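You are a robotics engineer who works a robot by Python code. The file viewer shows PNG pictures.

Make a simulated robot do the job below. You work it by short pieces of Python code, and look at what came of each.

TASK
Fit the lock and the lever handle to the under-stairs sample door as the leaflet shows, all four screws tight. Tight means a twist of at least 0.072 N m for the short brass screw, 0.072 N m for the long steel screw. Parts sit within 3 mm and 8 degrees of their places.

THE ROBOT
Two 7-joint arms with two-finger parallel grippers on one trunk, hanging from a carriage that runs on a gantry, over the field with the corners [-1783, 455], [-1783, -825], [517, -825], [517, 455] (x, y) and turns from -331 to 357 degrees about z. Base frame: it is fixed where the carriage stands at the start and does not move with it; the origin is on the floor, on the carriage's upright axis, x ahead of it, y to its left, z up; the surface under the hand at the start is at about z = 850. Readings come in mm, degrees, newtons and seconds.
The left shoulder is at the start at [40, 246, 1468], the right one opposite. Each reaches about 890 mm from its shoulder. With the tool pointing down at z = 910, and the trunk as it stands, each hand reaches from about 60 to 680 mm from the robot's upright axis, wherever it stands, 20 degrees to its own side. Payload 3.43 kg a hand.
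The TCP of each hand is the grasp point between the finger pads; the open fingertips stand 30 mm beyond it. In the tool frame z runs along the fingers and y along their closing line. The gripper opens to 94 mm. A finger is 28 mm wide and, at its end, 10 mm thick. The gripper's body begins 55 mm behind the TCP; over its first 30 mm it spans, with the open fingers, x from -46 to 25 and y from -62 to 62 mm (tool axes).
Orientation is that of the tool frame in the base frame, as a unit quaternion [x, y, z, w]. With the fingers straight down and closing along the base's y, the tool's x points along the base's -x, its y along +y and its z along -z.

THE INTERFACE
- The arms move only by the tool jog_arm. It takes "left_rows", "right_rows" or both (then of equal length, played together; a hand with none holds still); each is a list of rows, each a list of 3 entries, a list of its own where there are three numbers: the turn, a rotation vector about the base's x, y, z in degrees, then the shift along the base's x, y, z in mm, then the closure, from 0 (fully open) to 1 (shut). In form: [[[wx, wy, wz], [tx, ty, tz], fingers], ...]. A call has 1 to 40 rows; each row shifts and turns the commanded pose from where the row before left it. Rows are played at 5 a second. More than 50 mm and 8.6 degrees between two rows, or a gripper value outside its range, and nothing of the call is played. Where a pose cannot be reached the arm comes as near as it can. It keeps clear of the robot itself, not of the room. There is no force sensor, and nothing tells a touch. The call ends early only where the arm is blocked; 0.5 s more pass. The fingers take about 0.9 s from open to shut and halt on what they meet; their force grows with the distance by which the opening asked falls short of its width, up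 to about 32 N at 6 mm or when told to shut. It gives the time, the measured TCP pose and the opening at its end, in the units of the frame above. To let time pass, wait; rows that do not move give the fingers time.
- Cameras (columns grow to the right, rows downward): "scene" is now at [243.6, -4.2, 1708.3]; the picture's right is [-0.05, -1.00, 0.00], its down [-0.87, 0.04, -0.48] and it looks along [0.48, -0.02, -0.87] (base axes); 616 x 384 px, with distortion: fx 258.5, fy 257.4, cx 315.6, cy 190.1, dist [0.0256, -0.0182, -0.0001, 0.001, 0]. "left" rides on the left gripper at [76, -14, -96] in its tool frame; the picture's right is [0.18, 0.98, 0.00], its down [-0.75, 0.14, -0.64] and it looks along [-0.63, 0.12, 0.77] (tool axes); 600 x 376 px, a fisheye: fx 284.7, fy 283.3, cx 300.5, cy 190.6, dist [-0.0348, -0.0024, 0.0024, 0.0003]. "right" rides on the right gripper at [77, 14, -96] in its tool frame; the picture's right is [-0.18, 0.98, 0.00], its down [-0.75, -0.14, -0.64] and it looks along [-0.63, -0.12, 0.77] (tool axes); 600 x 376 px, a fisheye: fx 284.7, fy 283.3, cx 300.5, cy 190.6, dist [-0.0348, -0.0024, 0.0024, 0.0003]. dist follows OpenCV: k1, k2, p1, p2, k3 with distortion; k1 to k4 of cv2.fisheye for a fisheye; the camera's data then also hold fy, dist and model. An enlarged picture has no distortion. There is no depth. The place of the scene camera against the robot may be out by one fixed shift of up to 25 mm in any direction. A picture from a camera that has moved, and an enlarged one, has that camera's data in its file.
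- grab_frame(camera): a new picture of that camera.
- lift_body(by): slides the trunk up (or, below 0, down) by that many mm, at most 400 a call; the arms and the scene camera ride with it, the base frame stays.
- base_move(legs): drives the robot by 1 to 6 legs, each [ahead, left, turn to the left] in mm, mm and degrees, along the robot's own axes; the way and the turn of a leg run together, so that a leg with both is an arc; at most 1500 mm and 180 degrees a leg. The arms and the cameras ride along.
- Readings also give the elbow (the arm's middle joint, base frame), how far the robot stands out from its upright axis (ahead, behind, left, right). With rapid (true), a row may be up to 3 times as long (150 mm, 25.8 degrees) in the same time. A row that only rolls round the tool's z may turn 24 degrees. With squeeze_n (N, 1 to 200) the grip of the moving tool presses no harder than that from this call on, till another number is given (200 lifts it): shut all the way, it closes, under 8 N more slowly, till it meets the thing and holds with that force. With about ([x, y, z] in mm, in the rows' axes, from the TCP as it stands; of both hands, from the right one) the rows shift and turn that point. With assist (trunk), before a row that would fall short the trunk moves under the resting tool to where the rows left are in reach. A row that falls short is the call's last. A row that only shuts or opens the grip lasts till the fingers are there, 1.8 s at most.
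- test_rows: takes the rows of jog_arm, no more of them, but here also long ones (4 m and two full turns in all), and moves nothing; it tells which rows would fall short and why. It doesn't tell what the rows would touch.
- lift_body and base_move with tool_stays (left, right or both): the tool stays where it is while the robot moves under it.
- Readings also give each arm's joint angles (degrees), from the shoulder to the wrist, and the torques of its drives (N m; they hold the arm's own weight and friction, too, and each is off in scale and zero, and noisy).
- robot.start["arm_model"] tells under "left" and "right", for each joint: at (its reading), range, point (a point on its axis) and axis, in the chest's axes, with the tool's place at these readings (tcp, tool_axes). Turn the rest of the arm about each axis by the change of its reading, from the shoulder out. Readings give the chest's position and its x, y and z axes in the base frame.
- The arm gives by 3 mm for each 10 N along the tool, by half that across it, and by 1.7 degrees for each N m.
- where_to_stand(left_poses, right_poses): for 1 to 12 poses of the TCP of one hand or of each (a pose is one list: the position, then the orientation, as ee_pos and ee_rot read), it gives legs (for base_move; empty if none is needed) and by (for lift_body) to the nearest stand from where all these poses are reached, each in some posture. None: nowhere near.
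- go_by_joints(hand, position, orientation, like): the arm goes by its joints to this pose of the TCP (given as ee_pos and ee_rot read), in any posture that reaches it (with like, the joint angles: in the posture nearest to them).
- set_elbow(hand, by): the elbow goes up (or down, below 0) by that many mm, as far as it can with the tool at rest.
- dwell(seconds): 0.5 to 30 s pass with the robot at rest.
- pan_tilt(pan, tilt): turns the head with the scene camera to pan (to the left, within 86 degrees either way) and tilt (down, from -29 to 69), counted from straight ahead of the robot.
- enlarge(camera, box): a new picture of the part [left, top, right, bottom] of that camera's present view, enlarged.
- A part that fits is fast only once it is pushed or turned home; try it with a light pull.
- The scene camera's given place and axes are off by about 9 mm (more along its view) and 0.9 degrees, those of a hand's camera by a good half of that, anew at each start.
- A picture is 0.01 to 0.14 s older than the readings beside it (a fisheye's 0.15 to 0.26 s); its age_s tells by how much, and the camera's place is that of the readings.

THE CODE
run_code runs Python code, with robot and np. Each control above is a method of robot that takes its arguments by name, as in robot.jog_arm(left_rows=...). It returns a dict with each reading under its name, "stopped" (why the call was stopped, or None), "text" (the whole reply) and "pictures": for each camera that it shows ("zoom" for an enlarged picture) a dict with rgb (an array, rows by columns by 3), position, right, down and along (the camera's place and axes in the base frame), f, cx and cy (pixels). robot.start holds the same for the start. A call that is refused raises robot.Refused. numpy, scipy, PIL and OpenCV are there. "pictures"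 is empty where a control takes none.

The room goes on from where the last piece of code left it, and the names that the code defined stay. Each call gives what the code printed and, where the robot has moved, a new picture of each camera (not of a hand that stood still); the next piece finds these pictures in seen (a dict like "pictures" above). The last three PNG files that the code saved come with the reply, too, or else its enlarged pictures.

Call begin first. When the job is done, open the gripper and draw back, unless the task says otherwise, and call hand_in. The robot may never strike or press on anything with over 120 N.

Request:
begin()

```text
The code runs in /workdir/runs/start0.
time: 0.0
left_ee_pos: [542.9, 307.5, 1152.5]
left_ee_rot: [0.0, 1.0, 0.0, 0.0]
left_opening: 93.9
left_joint angles: [87.3, 44.0, -94.3, 82.4, -83.7, -1.1, 128.4]
left_joint torques: [22.53, 1.59, 8.86, -0.42, 0.03, 0.04, 0.0]
left_elbow: [303.2, 460.9, 1452.5]
right_ee_pos: [621.2, -156.3, 1087.9]
right_ee_rot: [0.0, 1.0, 0.0, -0.001]
right_opening: 94.0
right_joint angles: [37.2, -5.7, -5.0, 66.8, -5.8, -104.4, 13.1]
right_joint torques: [21.91, -2.37, 0.55, 9.95, 0.0, -0.05, 0.03]
right_elbow: [268.7, -212.7, 1219.3]
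trunk travel left (down, up): [-781.0, 0.0]
robot x, y, heading: [-1.1, 0.8, -0.1]
stands out: [668.0, 94.0, 532.0, 309.0]
chest position: [0.8, -0.9, 1468.2]
chest axes: [[1.0, 0.0, 0.0], [0.0, 1.0, 0.0], [0.0, 0.0, 1.0]]
head pan, tilt: [-2.8, 61.0]
at 0 s; pictures: scene, right, left
```

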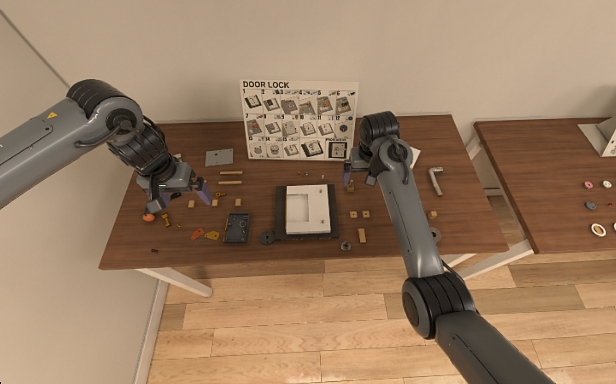

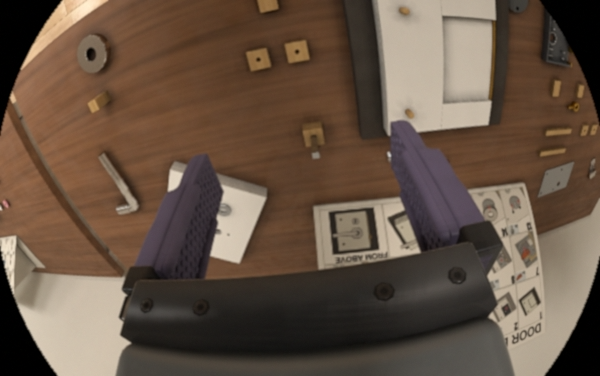

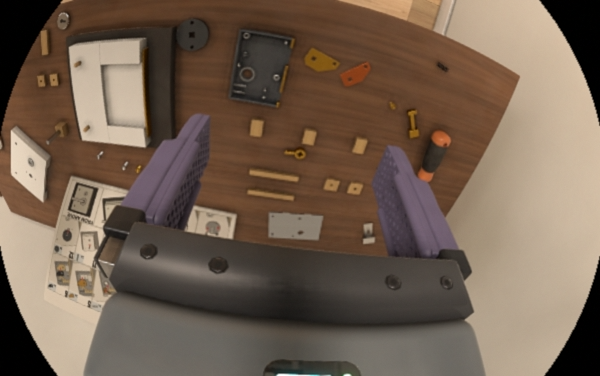

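```python
from PIL import Image
import json
print({k:(v if k not in('pictures','arm_model','text') else None) for k,v in robot.start.items()})
print(robot.start['arm_model'])
r=robot.enlarge(camera='scene',box=[235,72,365,168])
z=r['pictures']['zoom']
print({k:(v if k!='rgb' else v.shape) for k,v in z.items()})
Image.fromarray(z['rgb']).save('a.png')
```

```text
{'stopped': None, 'text': None, 'time': 0.0, 'left_ee_pos': [542.9, 307.5, 1152.5], 'left_ee_rot': [0.0, 1.0, 0.0, 0.0], 'left_opening': 93.9, 'left_joint angles': [87.3, 44.0, -94.3, 82.4, -83.7, -1.1, 128.4], 'left_joint torques': [22.53, 1.59, 8.86, -0.42, 0.03, 0.04, 0.0], 'left_elbow': [303.2, 460.9, 1452.5], 'right_ee_pos': [621.2, -156.3, 1087.9], 'right_ee_rot': [0.0, 1.0, 0.0, -0.001], 'right_opening': 94.0, 'right_joint angles': [37.2, -5.7, -5.0, 66.8, -5.8, -104.4, 13.1], 'right_joint torques': [21.91, -2.37, 0.55, 9.95, 0.0, -0.05, 0.03], 'right_elbow': [268.7, -212.7, 1219.3], 'trunk travel left (down, up)': [-781.0, 0.0], 'robot x, y, heading': [-1.1, 0.8, -0.1], 'stands out': [668.0, 94.0, 532.0, 309.0], 'chest position': [0.8, -0.9, 1468.2], 'chest axes': [[1.0, 0.0, 0.0], [0.0, 1.0, 0.0], [0.0, 0.0, 1.0]], 'head pan, tilt': [-2.8, 61.0], 'pictures': None, 'arm_model': None}
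{'left': {'at': [87.33, 44.03, -94.32, 82.4, -83.65, -1.07, 128.41], 'range': [[-66.0, 170.0], [-23.0, 147.0], [-147.0, 147.0], [2.0, 144.0], [-84.0, 84.0], [-115.0, 115.0], [-172.0, 172.0]], 'point': [[40.0, 173.2, 0.0], [40.0, 246.2, 0.0], [113.0, 316.8, -3.4], [304.9, 459.2, -14.7], [544.4, 308.6, -46.7], [543.5, 307.5, -124.8], [543.4, 307.5, -179.8]], 'axis': [[0.0, -1.0, 0.0], [0.0465, 0.0, 0.9989], [-0.7182, -0.695, 0.0335], [-0.0987, 0.0541, -0.9936], [-0.6208, -0.7837, 0.0189], [-0.7839, 0.6209, 0.0004], [0.0005, 0.0, 1.0]], 'slides': [False, False, False, False, False, False, False], 'tcp': [543.4, 307.5, -314.8], 'tool_axes': [[-1.0, -0.0004, 0.0005], [-0.0004, 1.0, 0.0], [-0.0005, 0.0, -1.0]]}, 'right': {'at': [37.22, -5.68, -5.05, 66.8, -5.84, -104.44, 13.12], 'range': [[-66.0, 170.0], [-23.0, 147.0], [-147.0, 147.0], [2.0, 144.0], [-84.0, 84.0], [-115.0, 115.0], [-172.0, 172.0]], 'point': [[40.0, -173.2, 0.0], [40.0, -246.2, 0.0], [101.2, -236.1, -80.5], [268.6, -209.9, -249.4], [548.3, -174.3, -209.5], [622.0, -157.1, -190.0], [622.0, -157.1, -245.0]], 'axis': [[0.0, -1.0, 0.0], [-0.7963, 0.0, -0.6049], [0.6019, 0.0991, -0.7924], [0.1297, -0.9912, -0.0254], [0.2427, 0.0566, -0.9684], [0.227, -0.9739, 0.0], [-0.0001, 0.0, -1.0]], 'slides': [False, False, False, False, False, False, False], 'tcp': [622.0, -157.1, -380.0], 'tool_axes': [[-1.0, 0.0, 0.0001], [0.0, 1.0, 0.0], [-0.0001, 0.0, -1.0]]}}
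{'position': array([ 243.6,   -4.2, 1708.3]), 'right': array([-0.0492, -0.9988,  0.    ]), 'down': array([-0.8737,  0.043 , -0.4846]), 'along': array([ 0.484 , -0.0238, -0.8748]), 'f': 1037.5, 'cx': 370.5, 'cy': 473.9, 'age_s': 0.049, 'rgb': (385, 616, 3)}
at 0 s; pictures: a.png
```

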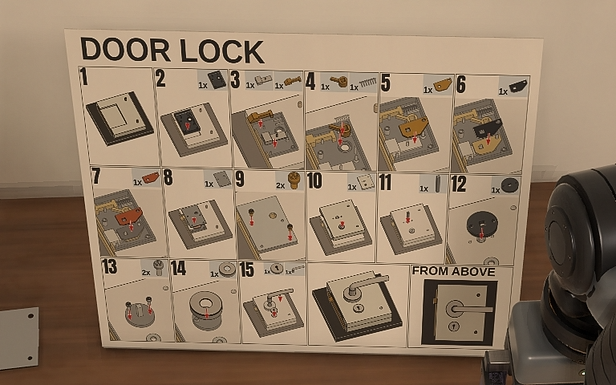

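```python
def zoom(cam,box,name=None,scale=1):
    r=robot.enlarge(camera=cam,box=[int(b) for b in box])
    z=r['pictures']['zoom']
    if name:
        im=Image.fromarray(z['rgb'])
        if scale!=1: im=im.resize((int(im.width*scale),int(im.height*scale)),Image.BICUBIC)
        im.save(name)
    return z
z=zoom('scene',[238,86,302,126],'a.png',2);print(z['f'])
z=zoom('scene',[295,86,359,126],'b.png',2)
z=zoom('scene',[238,120,302,160],'c.png',2)
```

```text
2488.6
at 0 s; pictures: a.png, b.png, c.png
```

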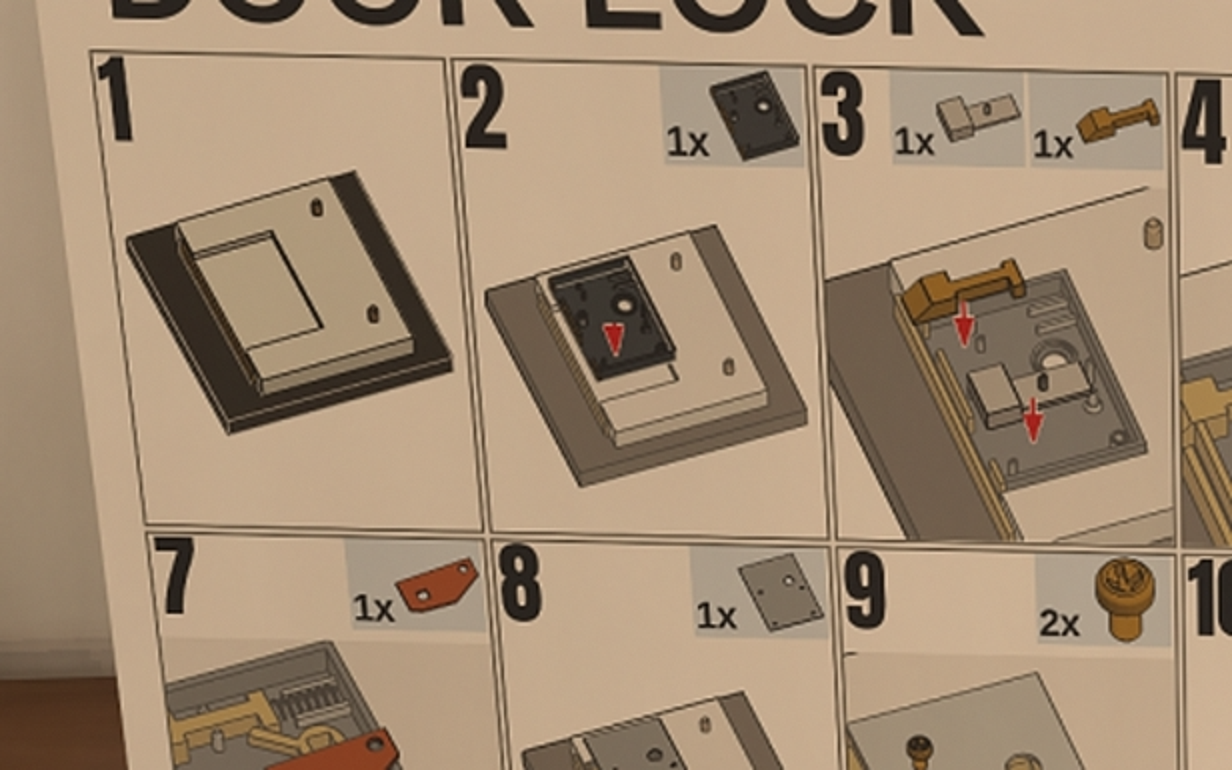

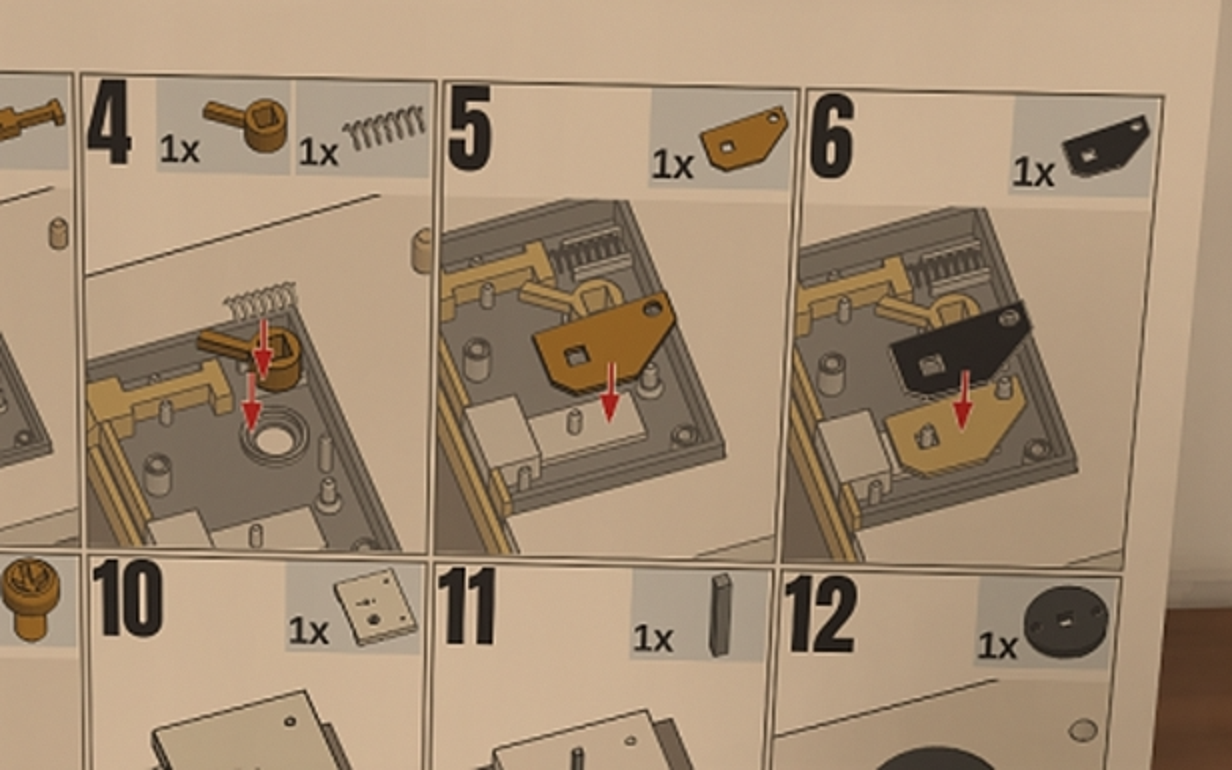

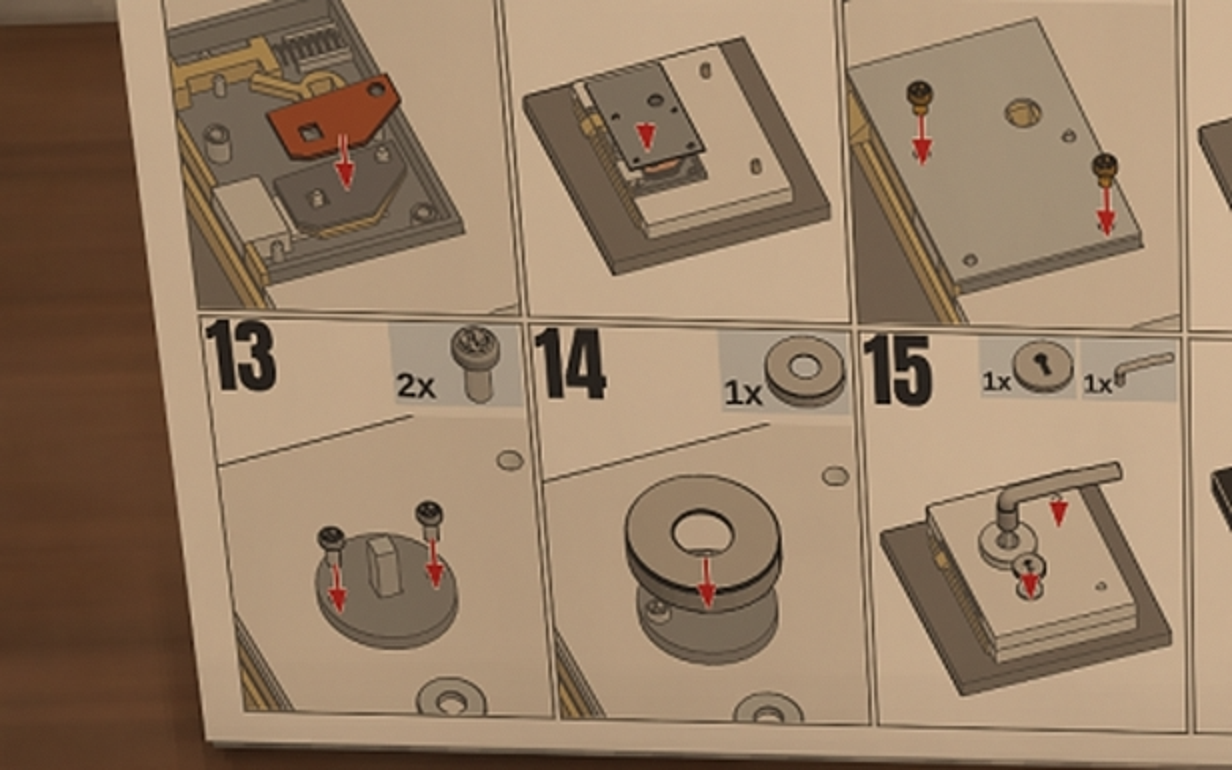

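```python
z=zoom('scene',[295,120,359,160],'a.png',2)
z=zoom('scene',[130,140,290,260],'b.png',2)
z=zoom('scene',[250,140,460,260],'c.png',2)
```

```text
at 0 s; pictures: a.png, b.png, c.png
```

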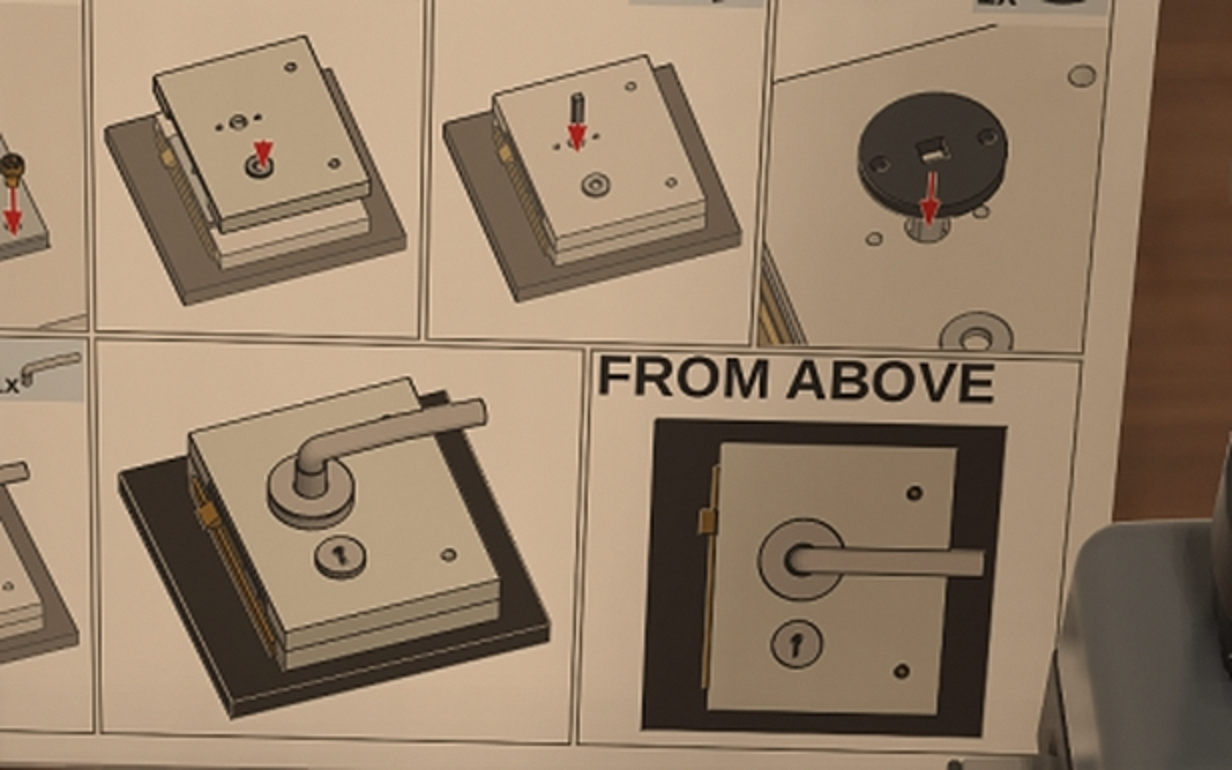

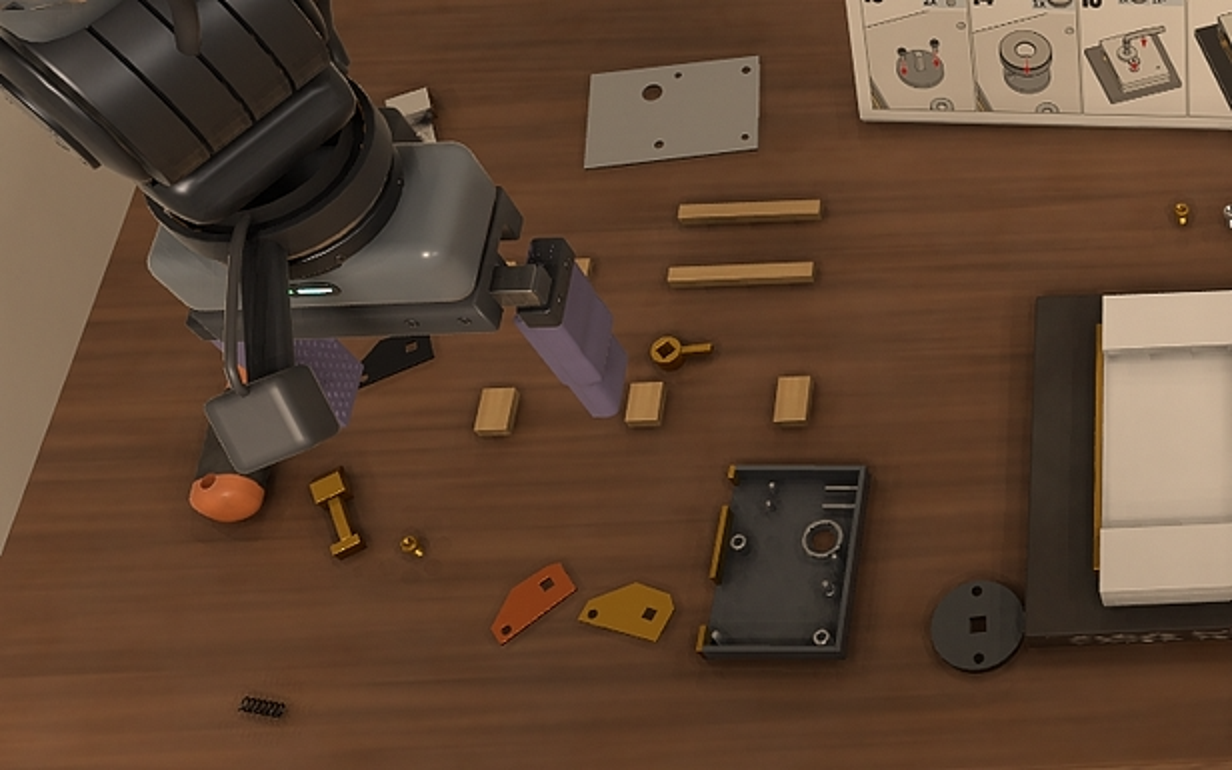

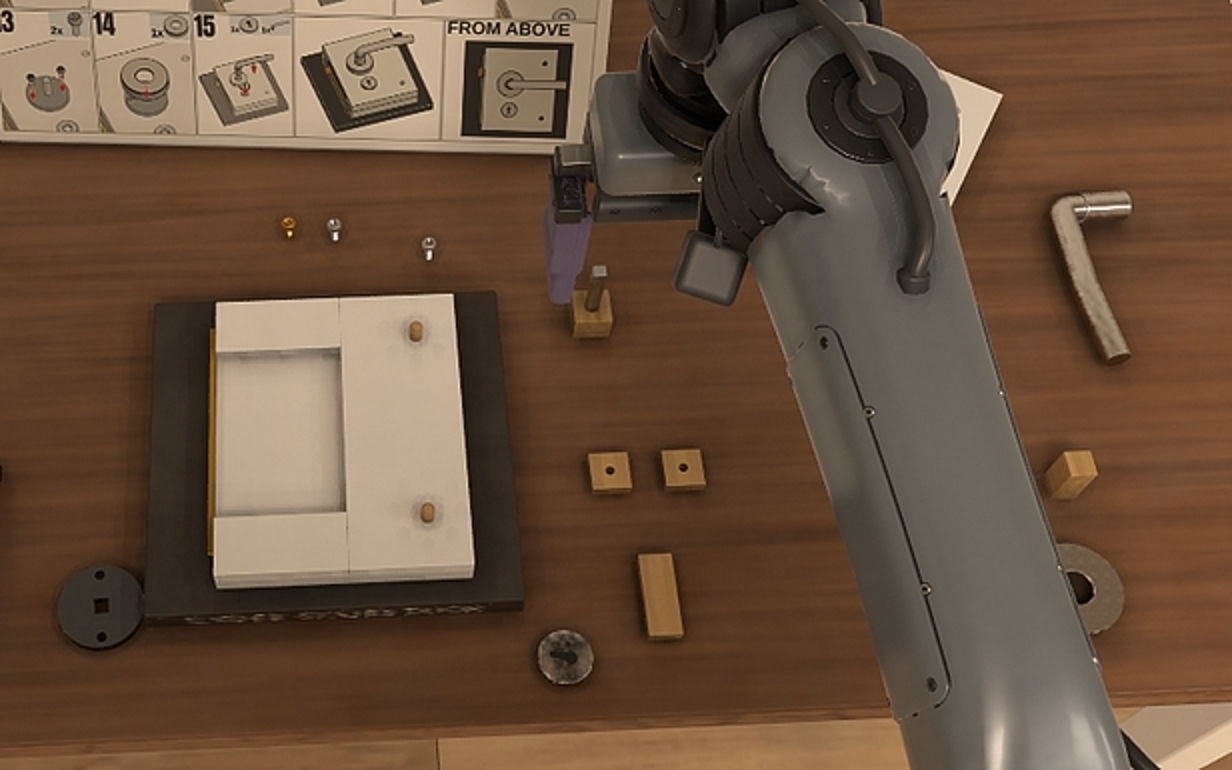

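```python
import time, os
for c,p in robot.start['pictures'].items():
    print(c,{k:(v if k!='rgb' else v.shape) for k,v in p.items()})
z=zoom('left',[200,0,500,260],'a.png',2);print({k:(v if k!='rgb' else v.shape) for k,v in z.items()})
z=zoom('right',[50,0,350,260],'b.png',2)
print(os.cpu_count(), os.listdir('.'))
import cv2,scipy;print(cv2.__version__,scipy.__version__)
```

```text
scene {'position': array([ 243.6,   -4.2, 1708.3]), 'right': array([-0.0492, -0.9988,  0.    ]), 'down': array([-0.8737,  0.043 , -0.4846]), 'along': array([ 0.484 , -0.0238, -0.8748]), 'f': 258.5, 'cx': 315.6, 'cy': 190.1, 'fy': 257.4, 'dist': array([ 0.0256, -0.0182, -0.0001,  0.001 ,  0.    ]), 'model': 'radial', 'age_s': 0.049, 'rgb': (384, 616, 3)}
right {'position': array([ 543.6, -142.3, 1185.2]), 'right': array([1.851e-01, 9.827e-01, 5.000e-04]), 'down': array([ 0.7535, -0.1422,  0.6418]), 'along': array([ 0.6308, -0.1185, -0.7669]), 'f': 284.7, 'cx': 300.5, 'cy': 190.6, 'fy': 283.3, 'dist': array([-0.0348, -0.0024,  0.0024,  0.0003]), 'model': 'fisheye', 'age_s': 0.183, 'rgb': (376, 600, 3)}
left {'position': array([ 466.4,  292.9, 1249. ]), 'right': array([-1.859e-01,  9.825e-01,  7.000e-04]), 'down': array([0.7538, 0.1422, 0.6416]), 'along': array([ 0.6302,  0.1197, -0.7671]), 'f': 284.7, 'cx': 300.5, 'cy': 190.6, 'fy': 283.3, 'dist': array([-0.0348, -0.0024,  0.0024,  0.0003]), 'model': 'fisheye', 'age_s': 0.175, 'rgb': (376, 600, 3)}
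{'position': array([ 466.4,  292.9, 1249. ]), 'right': array([-1.859e-01,  9.825e-01,  7.000e-04]), 'down': array([0.7538, 0.1422, 0.6416]), 'along': array([ 0.6302,  0.1197, -0.7671]), 'f': 375.8, 'cx': 171.3, 'cy': 446.8, 'age_s': 0.175, 'rgb': (600, 600, 3)}
2 ['now.json', '.link', '.new', 'a.png', '.mark', 'c.png', '.shown', 'printed.txt', 'pics', 'b.png']
4.12.0 1.16.1
at 0 s; pictures: a.png, b.png
```

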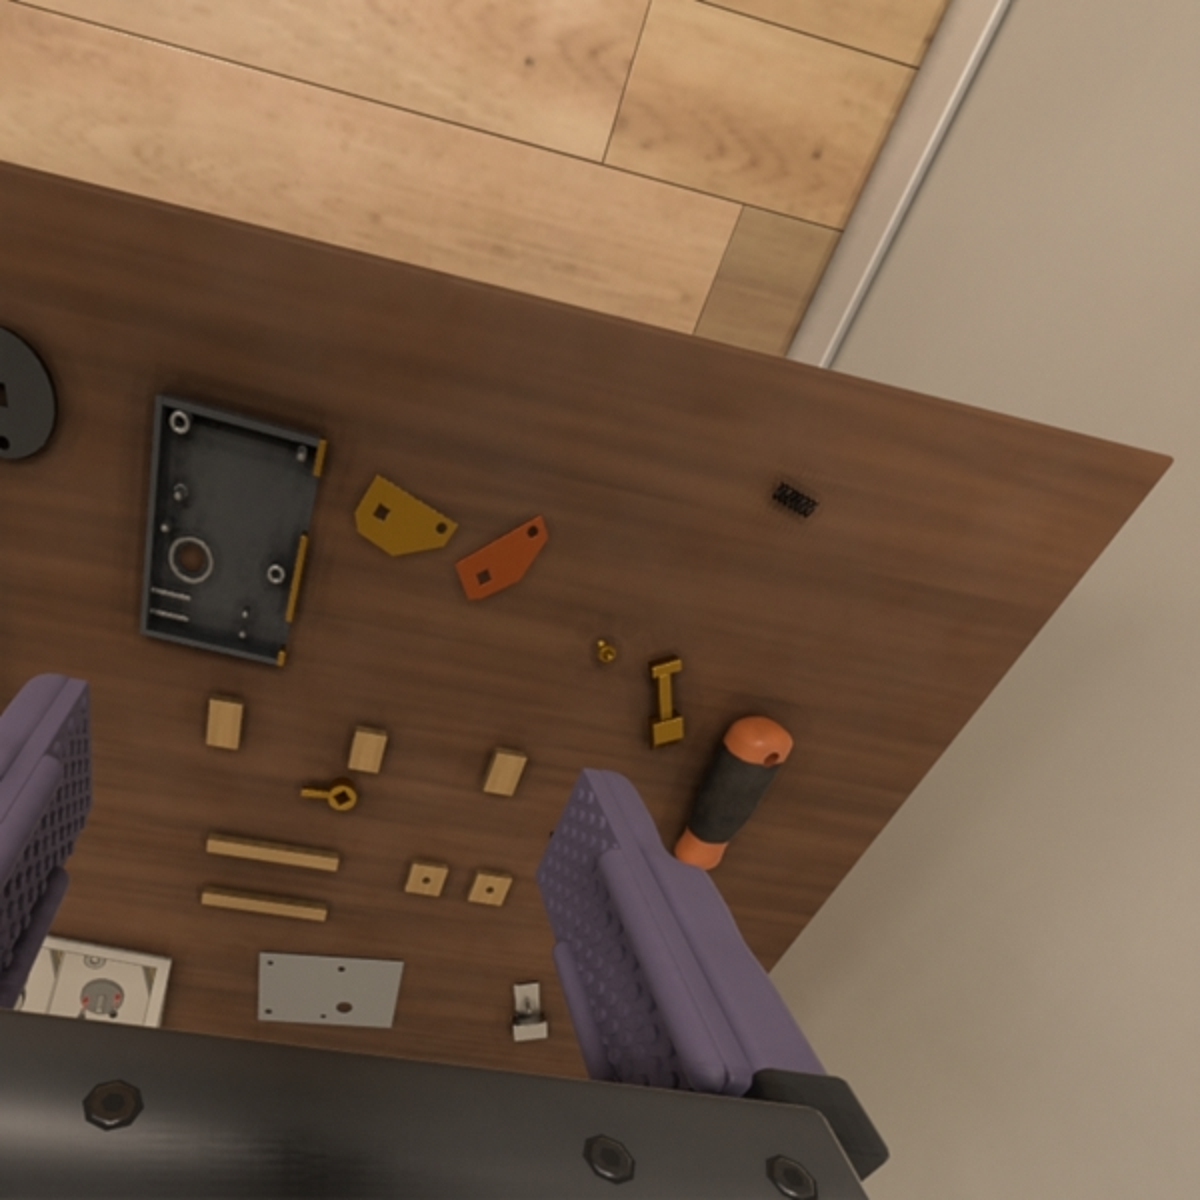

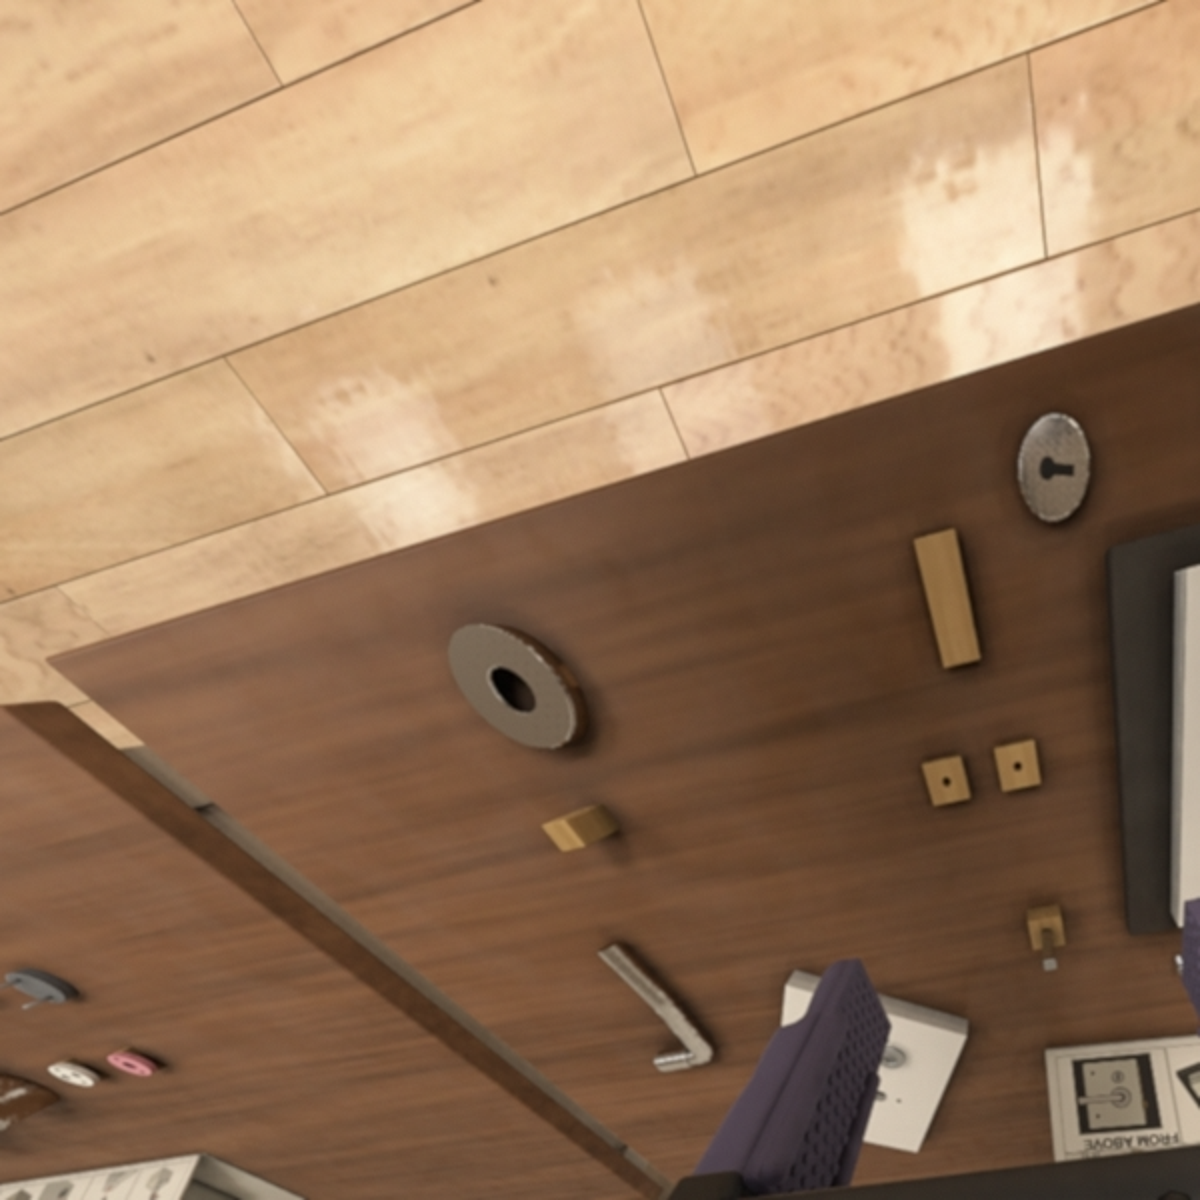

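```python
lib=r'''
import numpy as np, cv2, time, pickle
from PIL import Image, ImageDraw
from scipy.spatial.transform import Rotation as Rot
from scipy.optimize import least_squares
np.set_printoptions(precision=2,suppress=True,linewidth=160)
A=np.array
def unit(v): v=A(v,float); return v/np.linalg.norm(v)
def RV(v): return Rot.from_rotvec(np.radians(v)).as_matrix()
def rv(R): return np.degrees(Rot.from_matrix(R).as_rotvec())
def Rz(a): return RV([0,0,a])
def Ry(a): return RV([0,a,0])
def Rx(a): return RV([a,0,0])
RD=np.diag([-1.,1,-1])
def down(yaw=0): return Rz(yaw)@RD
def camR(p): 
    R=np.c_[p['right'],p['down'],p['along']]
    u,s,vt=np.linalg.svd(R); return u@vt
def rays_c(p,uv):
    uv=np.atleast_2d(A(uv,float))
    K=A([[p['f'],0,p['cx']],[0,p.get('fy',p['f']),p['cy']],[0,0,1]])
    if 'dist' in p and p.get('model')=='fisheye':
        x=(uv[:,0]-K[0,2])/K[0,0]; y=(uv[:,1]-K[1,2])/K[1,1]; td=np.hypot(x,y)+1e-12; k=p['dist']; t=td.copy()
        for i in range(20): t=td/(1+k[0]*t**2+k[1]*t**4+k[2]*t**6+k[3]*t**8)
        return np.c_[np.sin(t)*x/td,np.sin(t)*y/td,np.cos(t)]
    if 'dist' in p:
        n=cv2.undistortPoints(uv.reshape(-1,1,2),K,A(p['dist'],float)).reshape(-1,2)
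    else: n=(uv-K[:2,2])/[K[0,0],K[1,1]]
    d=np.c_[n,np.ones(len(n))]; return d/np.linalg.norm(d,axis=1)[:,None]
def proj_c(p,X):
    X=np.atleast_2d(X); fy=p.get('fy',p['f'])
    if 'dist' in p and p.get('model')=='fisheye':
        r=np.hypot(X[:,0],X[:,1])+1e-12; t=np.arctan2(r,X[:,2]); k=p['dist']
        td=t*(1+k[0]*t**2+k[1]*t**4+k[2]*t**6+k[3]*t**8)
        return np.c_[p['f']*td*X[:,0]/r+p['cx'],fy*td*X[:,1]/r+p['cy']]
    x=X[:,0]/X[:,2]; y=X[:,1]/X[:,2]
    if 'dist' in p:
        k=p['dist']; r2=x*x+y*y; s=1+k[0]*r2+k[1]*r2**2+k[4]*r2**3
        x,y=x*s+2*k[2]*x*y+k[3]*(r2+2*x*x), y*s+k[2]*(r2+2*y*y)+2*k[3]*x*y
    return np.c_[p['f']*x+p['cx'],fy*y+p['cy']]
def cpose(p):
    if 'C' in p: return p['C'],p['R']
    return A(p['position'],float),camR(p)
def proj(p,X):
    C,R=cpose(p); return proj_c(p,(np.atleast_2d(A(X,float))-C)@R)
def rays(p,uv):
    C,R=cpose(p); return C,rays_c(p,uv)@R.T
def onz(p,uv,z):
    C,d=rays(p,uv); return (C+d*((z-C[2])/d[:,2])[:,None]).squeeze()
def tri(obs):
    M=np.zeros((3,3)); b=np.zeros(3); L=[]
    for p,uv in obs:
        C,d=rays(p,uv); d=d[0]; P=np.eye(3)-np.outer(d,d); M+=P; b+=P@C; L.append((P,C))
    X=np.linalg.solve(M,b); return X,A([np.linalg.norm(P@(X-C)) for P,C in L])
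'''
open('lib1.py','w').write(lib); exec(lib)
sc=robot.start['pictures']['scene']
P0=dict(case=(237,228),yellow=(212,236),red=(197,233),latch=(166,219),bscrew1=(179,225),spring=(154,251),follower=(219,194),cover=(219,157),rose=(267,238),door=(308,209),bscrew2=(299,174),ss1=(307,174),ss2=(323,177),spindle=(350,189),esc=(346,246),handle=(436,180),rcover=(434,235),hold1=(353,214),hold2=(366,214),leafL=(248,159),leafR=(345,161),tabFL=(99,268),tabFR=(511,250),tabBL=(150,123),tabBR=(452,115))
for k,v in P0.items(): print(k,onz(sc,v,850))
```

```text
case [579.79 255.02 850.  ]
yellow [554.77 337.87 850.  ]
red [568.37 391.11 850.  ]
latch [626.81 509.74 850.  ]
bscrew1 [601.43 459.13 850.  ]
spring [511.97 522.85 850.  ]
follower [719.53 335.68 850.  ]
cover [892.48 358.1  850.  ]
rose [537.92 148.62 850.  ]
door [640.81   4.01 850.  ]
bscrew2 [794.28  34.05 850.  ]
ss1 [792.74   2.63 850.  ]
ss2 [775.73 -59.32 850.  ]
spindle [ 716.85 -158.42  850.  ]
esc [ 496.58 -119.56  850.  ]
handle [ 740.31 -493.48  850.  ]
rcover [ 521.18 -425.75  850.  ]
hold1 [ 613.01 -157.4   850.  ]
hold2 [ 610.76 -204.13  850.  ]
leafL [876.83 239.61 850.  ]
leafR [ 847.63 -152.98  850.  ]
tabFL [464.26 686.25 850.  ]
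tabFR [ 457.59 -666.02  850.  ]
tabBL [1092.94  684.26  850.  ]
tabBR [1074.6  -657.17  850.  ]
at 0 s; pictures: none, as the robot has not moved
```

```python
S=dict(robot.start)
def upd(r):
    global S
    for k,v in r.items():
        if k not in('pictures',): S[k]=v
    return r
def pose(h): return A(S[h+'_ee_pos'],float),Rot.from_quat(S[h+'_ee_rot']).as_matrix()
for i in range(4):
    r=upd(robot.jog_arm(right_rows=[[[0,0,0],[0,0,0],0]]))
    print(r['time'],r['right_ee_pos'],r['right_ee_rot'],r['stopped'],list(r['pictures']))
print(r['text'])
for d in [[0,0,10],[0,0,-10],[10,0,0],[-10,0,0],[0,10,0],[0,-10,0],[0.5,0,0],[0.5,0,0],[-0.5,0,0],[-0.5,0,0]]:
    t=time.time();r=upd(robot.jog_arm(right_rows=[[[0,0,0],d,0]]))
    print(d,r['time'],r['right_ee_pos'],r['right_ee_rot'],r['stopped'],time.time()-t)
```

```text
0.7 [621.1, -156.4, 1087.8] [0.0, 1.0, 0.0, -0.001] None []
0.9 [621.1, -156.4, 1087.9] [0.0, 1.0, 0.0, -0.001] None []
1.2 [621.2, -156.3, 1087.9] [0.0, 1.0, 0.0, -0.001] None []
1.5 [621.2, -156.3, 1087.9] [0.0, 1.0, 0.0, -0.001] None []
time: 1.5
left_ee_pos: [542.9, 307.5, 1152.5]
left_ee_rot: [0.0, 1.0, 0.0, 0.0]
left_opening: 93.9
left_joint angles: [87.3, 44.0, -94.3, 82.4, -83.6, -1.1, 128.4]
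left_joint torques: [22.64, 2.12, 9.1, 0.19, -0.09, 0.02, -0.06]
left_elbow: [303.2, 460.9, 1452.5]
right_ee_pos: [621.2, -156.3, 1087.9]
right_ee_rot: [0.0, 1.0, 0.0, -0.001]
right_opening: 94.0
right_joint angles: [37.2, -5.7, -5.0, 66.8, -5.8, -104.4, 13.1]
right_joint torques: [21.92, -2.53, 0.55, 9.94, 0.0, -0.04, 0.03]
right_elbow: [268.7, -212.7, 1219.3]
right joints allow a turn about the tool's z of: [230.0, 0.0]
trunk travel left (down, up): [-781.0, 0.0]
robot x, y, heading: [-1.1, 0.8, -0.1]
stands out: [668.0, 94.0, 532.0, 309.0]
chest position: [0.8, -0.9, 1468.2]
chest axes: [[1.0, 0.0, 0.0], [0.0, 1.0, 0.0], [0.0, 0.0, 1.0]]
head pan, tilt: [-2.8, 61.0]
[0, 0, 10] 2.4 [621.5, -157.4, 1097.9] [0.0, 1.0, 0.0, 0.0] None 0.4209749698638916
[0, 0, -10] 3.0 [620.8, -157.5, 1087.8] [0.0, 1.0, 0.0, -0.001] None 0.3349597454071045
[10, 0, 0] 3.6 [631.7, -158.6, 1087.7] [0.0, 1.0, 0.0, -0.001] None 0.5232181549072266
[-10, 0, 0] 4.2 [622.1, -158.2, 1088.2] [0.0, 1.0, 0.0, -0.001] None 0.4458189010620117
[0, 10, 0] 4.8 [622.4, -148.0, 1089.5] [0.0, 1.0, 0.0, -0.001] None 0.34916257858276367
[0, -10, 0] 5.4 [624.2, -157.9, 1086.5] [0.0, 1.0, 0.0, -0.001] None 0.35233354568481445
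[0.5, 0, 0] 5.6 [624.2, -157.9, 1086.6] [0.0, 1.0, 0.0, -0.001] None 0.25200366973876953
[0.5, 0, 0] 5.9 [624.2, -157.8, 1086.6] [0.0, 1.0, 0.0, -0.001] None 0.21018600463867188
[-0.5, 0, 0] 6.2 [624.2, -157.8, 1086.6] [0.0, 1.0, 0.0, -0.001] None 0.31024599075317383
[-0.5, 0, 0] 6.6 [622.5, -156.9, 1087.1] [0.0, 1.0, 0.0, -0.001] None 0.3117492198944092
at 7 s; pictures: scene
```

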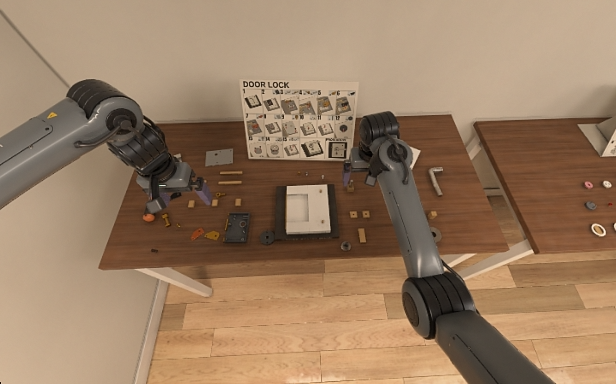

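```python
def J(h,rows,**kw):
    r=upd(robot.jog_arm(**{h+'_rows':rows},**kw)); return r
Z=[[0,0,0],[0,0,0],0]
r=upd(robot.dwell(seconds=2)); print(r['time'],r['right_ee_pos'])
cum=np.zeros(3)
for ax in range(3):
  for s in [1]*6+[-1]*12+[1]*6:
    d=np.zeros(3); d[ax]=s*0.7; cum+=d
    r=J('right',[[[0,0,0],d.tolist(),0],Z,Z])
    print(cum,r['time'],A(r['right_ee_pos'])-[622.5,-158,1088],r['right_joint angles'])
```

```text
8.6 [622.7, -156.9, 1087.3]
[0.7 0.  0. ] 9.3 [ 0.2  1.1 -0.7] [37.2, -5.7, -5.1, 66.7, -5.7, -104.4, 13.0]
[1.4 0.  0. ] 10.0 [ 0.9 -0.2 -1.5] [37.4, -5.6, -5.0, 66.4, -5.7, -104.3, 12.9]
[2.1 0.  0. ] 10.8 [ 2.4  1.1 -0.8] [37.7, -5.7, -5.1, 66.1, -5.6, -104.1, 13.0]
[2.8 0.  0. ] 11.4 [ 2.1  1.1 -1. ] [37.6, -5.7, -5.1, 66.1, -5.6, -104.1, 13.0]
[3.5 0.  0. ] 12.1 [ 2.6  0.9 -0.3] [37.8, -5.7, -5.1, 65.7, -5.6, -104.0, 12.9]
[4.2 0.  0. ] 12.8 [ 3.7  1.2 -1. ] [38.1, -5.7, -5.0, 65.4, -5.6, -103.8, 12.9]
[3.5 0.  0. ] 13.5 [ 3.7  1.2 -1. ] [38.0, -5.7, -5.0, 65.4, -5.6, -103.8, 12.9]
[2.8 0.  0. ] 14.2 [1.7 1.  1.4] [37.7, -5.7, -5.1, 65.9, -5.6, -104.1, 12.9]
[2.1 0.  0. ] 14.9 [ 1.9  1.4 -1.1] [37.5, -5.7, -5.1, 66.3, -5.6, -104.2, 13.0]
[1.4 0.  0. ] 15.6 [ 2.   1.4 -1. ] [37.5, -5.7, -5.1, 66.2, -5.6, -104.2, 12.9]
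[0.7 0.  0. ] 16.4 [-0.9  1.5  0. ] [37.3, -5.7, -5.2, 66.7, -5.6, -104.4, 13.0]
[-0.  0.  0.] 17.1 [-0.8  1.3  0.1] [37.3, -5.7, -5.1, 66.7, -5.6, -104.4, 13.0]
[-0.7  0.   0. ] 17.8 [-1.6  1.5 -0.2] [37.1, -5.7, -5.2, 67.0, -5.6, -104.5, 13.0]
[-1.4  0.   0. ] 18.5 [-2.4  1.  -0.9] [36.9, -5.7, -5.2, 67.3, -5.6, -104.6, 13.0]
[-2.1  0.   0. ] 19.2 [-2.9  2.   0. ] [36.7, -5.7, -5.2, 67.7, -5.6, -104.7, 13.0]
[-2.8  0.   0. ] 19.9 [-2.9  2.  -0.2] [36.7, -5.7, -5.2, 67.6, -5.6, -104.7, 13.0]
[-3.5  0.   0. ] 20.6 [-4.8  0.  -0.2] [36.4, -5.6, -5.1, 68.0, -5.7, -104.9, 13.0]
[-4.2  0.   0. ] 21.4 [-5.   1.5  0.1] [36.4, -5.7, -5.2, 68.2, -5.7, -104.9, 13.0]
[-3.5  0.   0. ] 22.1 [-4.1  0.4 -1.7] [36.6, -5.6, -5.2, 67.8, -5.7, -104.8, 13.0]
[-2.8  0.   0. ] 22.8 [-3.7  0.7  0.3] [36.8, -5.6, -5.1, 67.5, -5.6, -104.7, 13.0]
[-2.1  0.   0. ] 23.5 [-3.6  0.7  0.4] [36.7, -5.6, -5.1, 67.5, -5.6, -104.7, 13.0]
[-1.4  0.   0. ] 24.2 [-2.1  0.8  0.7] [36.9, -5.6, -5.1, 67.2, -5.6, -104.6, 12.9]
[-0.7  0.   0. ] 24.9 [-2.   0.8  0.8] [36.9, -5.6, -5.1, 67.2, -5.6, -104.6, 12.9]
[0. 0. 0.] 25.6 [-1.2  0.1  0.4] [37.1, -5.6, -5.1, 66.9, -5.6, -104.4, 12.9]
[0.  0.7 0. ] 26.3 [-1.3  1.4 -0.5] [37.2, -5.7, -5.2, 66.9, -5.6, -104.5, 13.0]
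[0.  1.4 0. ] 27.0 [-1.3  1.4 -0.5] [37.2, -5.7, -5.2, 66.9, -5.6, -104.5, 13.0]
[0.  2.1 0. ] 27.7 [-1.4  2.6  0.3] [37.2, -5.8, -5.3, 66.7, -5.6, -104.4, 13.1]
[0.  2.8 0. ] 28.4 [-0.1  3.1 -0.2] [37.2, -5.8, -5.4, 66.7, -5.5, -104.3, 13.1]
[0.  3.5 0. ] 29.1 [-0.1  3.1 -0.2] [37.2, -5.8, -5.4, 66.7, -5.5, -104.3, 13.1]
[0.  4.2 0. ] 29.8 [-0.9  4.9  1.1] [37.3, -5.9, -5.4, 66.7, -5.5, -104.5, 13.2]
[0.  3.5 0. ] 30.5 [-0.9  4.9  1.1] [37.3, -5.9, -5.4, 66.7, -5.5, -104.5, 13.2]
[0.  2.8 0. ] 31.2 [-1.2  3.8  0.3] [37.3, -5.8, -5.3, 66.8, -5.5, -104.5, 13.1]
[0.  2.1 0. ] 31.9 [-1.   2.8  0. ] [37.2, -5.8, -5.3, 66.9, -5.5, -104.5, 13.0]
[0.  1.4 0. ] 32.7 [-0.6  2.3 -0.3] [37.3, -5.7, -5.2, 66.7, -5.6, -104.4, 13.0]
[0.  0.7 0. ] 33.4 [-1.   1.7 -0.6] [37.2, -5.7, -5.1, 66.8, -5.6, -104.4, 12.9]
[ 0. -0.  0.] 34.1 [-1.   1.7 -0.6] [37.2, -5.7, -5.1, 66.8, -5.6, -104.4, 12.9]
[ 0.  -0.7  0. ] 34.8 [-0.1 -1.2  0.8] [37.2, -5.6, -5.0, 66.8, -5.6, -104.5, 12.8]
[ 0.  -1.4  0. ] 35.5 [-0.1 -1.2  0.7] [37.2, -5.6, -5.0, 66.8, -5.6, -104.5, 12.8]
[ 0.  -2.1  0. ] 36.2 [-0.8 -1.   0. ] [37.2, -5.5, -5.0, 66.9, -5.7, -104.5, 12.8]
[ 0.  -2.8  0. ] 36.9 [-0.8 -1.   0. ] [37.2, -5.5, -5.0, 66.9, -5.6, -104.5, 12.8]
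[ 0.  -3.5  0. ] 37.6 [-0.5 -2.1 -1.6] [37.1, -5.5, -4.9, 67.0, -5.7, -104.5, 12.7]
[ 0.  -4.2  0. ] 38.3 [-0.5 -2.1 -1.7] [37.1, -5.5, -4.9, 67.0, -5.7, -104.5, 12.7]
[ 0.  -3.5  0. ] 39.0 [-0.5 -2.1 -1.6] [37.1, -5.5, -4.9, 67.0, -5.7, -104.5, 12.7]
[ 0.  -2.8  0. ] 39.7 [-0.2 -1.  -0.4] [37.1, -5.5, -5.0, 66.8, -5.6, -104.3, 12.8]
[ 0.  -2.1  0. ] 40.4 [-0.2 -1.  -0.3] [37.1, -5.5, -5.0, 66.8, -5.6, -104.3, 12.8]
[ 0.  -1.4  0. ] 41.1 [-0.6  0.8  0.3] [37.2, -5.6, -5.1, 66.9, -5.6, -104.5, 12.8]
[ 0.  -0.7  0. ] 41.8 [-0.5  0.9  0.3] [37.2, -5.6, -5.0, 66.8, -5.6, -104.5, 12.8]
[0. 0. 0.] 42.5 [-0.2  0.8 -0.4] [37.2, -5.7, -5.1, 66.8, -5.6, -104.4, 12.9]
[0.  0.  0.7] 43.2 [0.4 0.8 2. ] [37.3, -5.7, -5.1, 66.9, -5.6, -104.6, 12.9]
[0.  0.  1.4] 43.9 [0.4 0.9 2. ] [37.3, -5.7, -5.1, 66.9, -5.6, -104.6, 12.9]
[0.  0.  2.1] 44.6 [0.  1.6 1.9] [37.3, -5.7, -5.1, 67.0, -5.6, -104.7, 12.9]
[0.  0.  2.8] 45.3 [-0.3  0.2  3.4] [37.3, -5.7, -5.1, 67.1, -5.6, -104.8, 12.9]
[0.  0.  3.5] 46.0 [-0.3  0.3  3.4] [37.3, -5.7, -5.1, 67.1, -5.6, -104.8, 12.9]
[0.  0.  4.2] 46.7 [-1.7  0.7  3.6] [37.4, -5.7, -5.1, 67.2, -5.6, -105.0, 12.9]
[0.  0.  3.5] 47.4 [-1.7  0.8  3.6] [37.4, -5.7, -5.1, 67.2, -5.6, -105.0, 12.9]
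[0.  0.  2.8] 48.1 [-0.6  0.7  3.2] [37.3, -5.7, -5.1, 67.1, -5.6, -104.8, 12.9]
[0.  0.  2.1] 48.8 [-1.5  1.8  2.1] [37.3, -5.7, -5.1, 67.0, -5.5, -104.7, 12.9]
[0.  0.  1.4] 49.5 [0.1 0.8 1.6] [37.2, -5.7, -5.1, 66.9, -5.5, -104.5, 12.9]
[0.  0.  0.7] 50.2 [0.1 0.7 1.6] [37.2, -5.7, -5.1, 66.9, -5.5, -104.5, 12.9]
[ 0.  0. -0.] 50.9 [-1.3  1.6 -1.1] [37.2, -5.7, -5.2, 66.8, -5.5, -104.4, 12.9]
[ 0.   0.  -0.7] 51.6 [-1.3  1.5 -1.1] [37.2, -5.7, -5.1, 66.8, -5.5, -104.4, 12.9]
[ 0.   0.  -1.4] 52.3 [-0.8  0.5 -1.8] [37.2, -5.6, -5.2, 66.7, -5.5, -104.2, 12.9]
[ 0.   0.  -2.1] 53.0 [-0.9  0.4 -1.8] [37.1, -5.6, -5.2, 66.7, -5.5, -104.3, 12.9]
[ 0.   0.  -2.8] 53.7 [-0.8  0.5 -1.8] [37.2, -5.6, -5.2, 66.7, -5.5, -104.3, 12.9]
[ 0.   0.  -3.5] 54.4 [-0.6  1.1 -3. ] [37.2, -5.7, -5.3, 66.5, -5.5, -104.1, 13.0]
[ 0.   0.  -4.2] 55.1 [-0.1  2.  -4.2] [37.1, -5.7, -5.3, 66.4, -5.5, -103.9, 13.0]
[ 0.   0.  -3.5] 55.8 [-0.1  1.9 -4.2] [37.1, -5.7, -5.3, 66.4, -5.5, -103.9, 13.0]
[ 0.   0.  -2.8] 56.5 [-0.9 -0.9 -3.3] [37.1, -5.6, -5.2, 66.6, -5.5, -104.1, 12.9]
[ 0.   0.  -2.1] 57.2 [-0.8 -0.9 -3.3] [37.1, -5.6, -5.2, 66.6, -5.5, -104.1, 12.9]
[ 0.   0.  -1.4] 57.9 [-0.1  1.2 -2.2] [37.1, -5.6, -5.2, 66.7, -5.5, -104.2, 12.9]
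[ 0.   0.  -0.7] 58.6 [-0.6  0.7 -1.3] [37.2, -5.6, -5.1, 66.8, -5.5, -104.4, 12.9]
[0. 0. 0.] 59.3 [ 0.4  0.6 -0.6] [37.2, -5.7, -5.1, 66.9, -5.5, -104.5, 12.9]
at 59 s; pictures: scene
```

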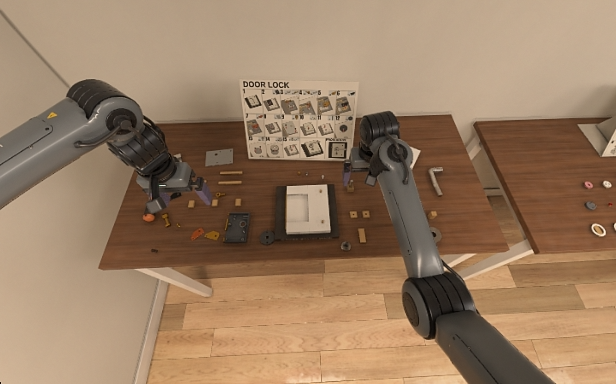

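```python
def gray(z): return cv2.cvtColor(z['rgb'],cv2.COLOR_RGB2GRAY).astype(np.float32)
box=[235,25,335,87]
z0=zoom('right',box,'a.png'); g0=gray(z0); print(z0['f'],z0['cx'],z0['cy'],g0.shape,z0['along'])
cum=np.zeros(3)
for ax in [1,0]:
  for s in [1]*6+[-1]*6:
    d=np.zeros(3); d[ax]=s*0.5; cum+=d
    r=J('right',[[[0,0,0],d.tolist(),0],Z,Z])
    z=zoom('right',box); g=gray(z)
    W=np.eye(2,3,dtype=np.float32)
    sh,_=cv2.phaseCorrelate(cv2.GaussianBlur(g0,(0,0),1.5),cv2.GaussianBlur(g,(0,0),1.5),cv2.createHanningWindow(g.shape[::-1],cv2.CV_32F)); W[:,2]=sh
    cc,W=cv2.findTransformECC(g0,g,W,cv2.MOTION_TRANSLATION,(3,50,1e-5),None,5)
    Xa=onz(z0,[300,186],850); Xb=onz(z0,A([300,186])+W[:,2],850)
    print(cum,A(r['right_ee_pos'])-[622.5,-158,1088],'img',(Xa-Xb)[:2],'cam',z['position'],z['along'].tolist())
```

```text
1456.9 395.2 1082.3 (600, 600) [ 0.63 -0.12 -0.77]
[0.  0.5 0. ] [ 0.5  0.7 -0.6] img [0.2  0.13] cam [ 543.5 -142.3 1185.7] [0.6308, -0.1185, -0.7669]
[0. 1. 0.] [-0.5  1.4  0.9] img [0.23 1.15] cam [ 546.3 -141.6 1185.5] [0.6306, -0.1184, -0.767]
[0.  1.5 0. ] [-0.8  2.5 -0.4] img [0.27 2.2 ] cam [ 544.9 -139.7 1185. ] [0.631, -0.1184, -0.7667]
[0. 2. 0.] [-0.8  2.5 -0.4] img [0.3  2.14] cam [ 544.9 -139.7 1185. ] [0.631, -0.1183, -0.7667]
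[0.  2.5 0. ] [-0.2  2.6  0.8] img [0.18 2.9 ] cam [ 545.3 -138.5 1184.6] [0.6311, -0.118, -0.7667]
[0. 3. 0.] [-0.2  2.6  0.9] img [0.34 3.13] cam [ 545.4 -138.6 1184.7] [0.6312, -0.1179, -0.7667]
[0.  2.5 0. ] [0.4 3.1 0.2] img [0.27 2.01] cam [ 544.9 -140.9 1184.4] [0.6295, -0.119, -0.7679]
[0. 2. 0.] [0.4 3.2 0.2] img [0.24 2.11] cam [ 544.9 -140.9 1184.3] [0.6295, -0.119, -0.7679]
[0.  1.5 0. ] [-1.4  2.4 -0.5] img [0.15 1.09] cam [ 543.7 -141.3 1185.4] [0.6305, -0.1176, -0.7672]
[0. 1. 0.] [-1.4  2.4 -0.5] img [0.15 1.1 ] cam [ 543.7 -141.3 1185.4] [0.6305, -0.1177, -0.7672]
[0.  0.5 0. ] [-1.4  2.5 -0.5] img [0.18 1.14] cam [ 543.7 -141.3 1185.4] [0.6305, -0.1177, -0.7672]
[0. 0. 0.] [-1.   1.7  0. ] img [0.09 0.1 ] cam [ 544.9 -142.8 1183.8] [0.6304, -0.1174, -0.7674]
[0.5 0.  0. ] [-1.   1.7 -0.1] img [0.08 0.13] cam [ 544.9 -142.8 1183.7] [0.6304, -0.1175, -0.7674]
[1. 0. 0.] [ 0.   0.6 -0.4] img [1.48 0.17] cam [ 546.  -142.7 1185. ] [0.6309, -0.1183, -0.7667]
[1.5 0.  0. ] [-0.2  0.6 -0.5] img [1.46 0.14] cam [ 545.9 -142.7 1184.9] [0.6307, -0.1183, -0.7669]
[2. 0. 0.] [2.2 2.  1.2] img [2.19 0.16] cam [ 546.5 -141.5 1185.1] [0.6308, -0.116, -0.7672]
[2.5 0.  0. ] [2.  1.9 1. ] img [2.37 0.1 ] cam [ 546.4 -141.5 1184.9] [0.6305, -0.1161, -0.7674]
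[3. 0. 0.] [2. 2. 1.] img [2.35 0.13] cam [ 546.4 -141.5 1184.9] [0.6305, -0.116, -0.7674]
[2.5 0.  0. ] [2. 2. 1.] img [2.37 0.11] cam [ 546.4 -141.5 1184.9] [0.6305, -0.116, -0.7674]
[2. 0. 0.] [2.  1.9 1. ] img [2.37 0.11] cam [ 546.4 -141.5 1184.9] [0.6305, -0.116, -0.7674]
[1.5 0.  0. ] [2. 2. 1.] img [2.37 0.12] cam [ 546.4 -141.5 1184.9] [0.6305, -0.116, -0.7674]
[1. 0. 0.] [ 0.8  1.8 -0.3] img [1.2  0.14] cam [ 546.1 -142.9 1184.7] [0.6312, -0.1177, -0.7666]
[0.5 0.  0. ] [ 0.9  1.8 -0.3] img [1.12 0.11] cam [ 546.2 -143.  1184.7] [0.6313, -0.1178, -0.7665]
[0. 0. 0.] [-1.1  1.6 -0.3] img [0.03 0.14] cam [ 545.  -141.6 1184.2] [0.6306, -0.1188, -0.767]
at 76 s; pictures: scene, a.png
```

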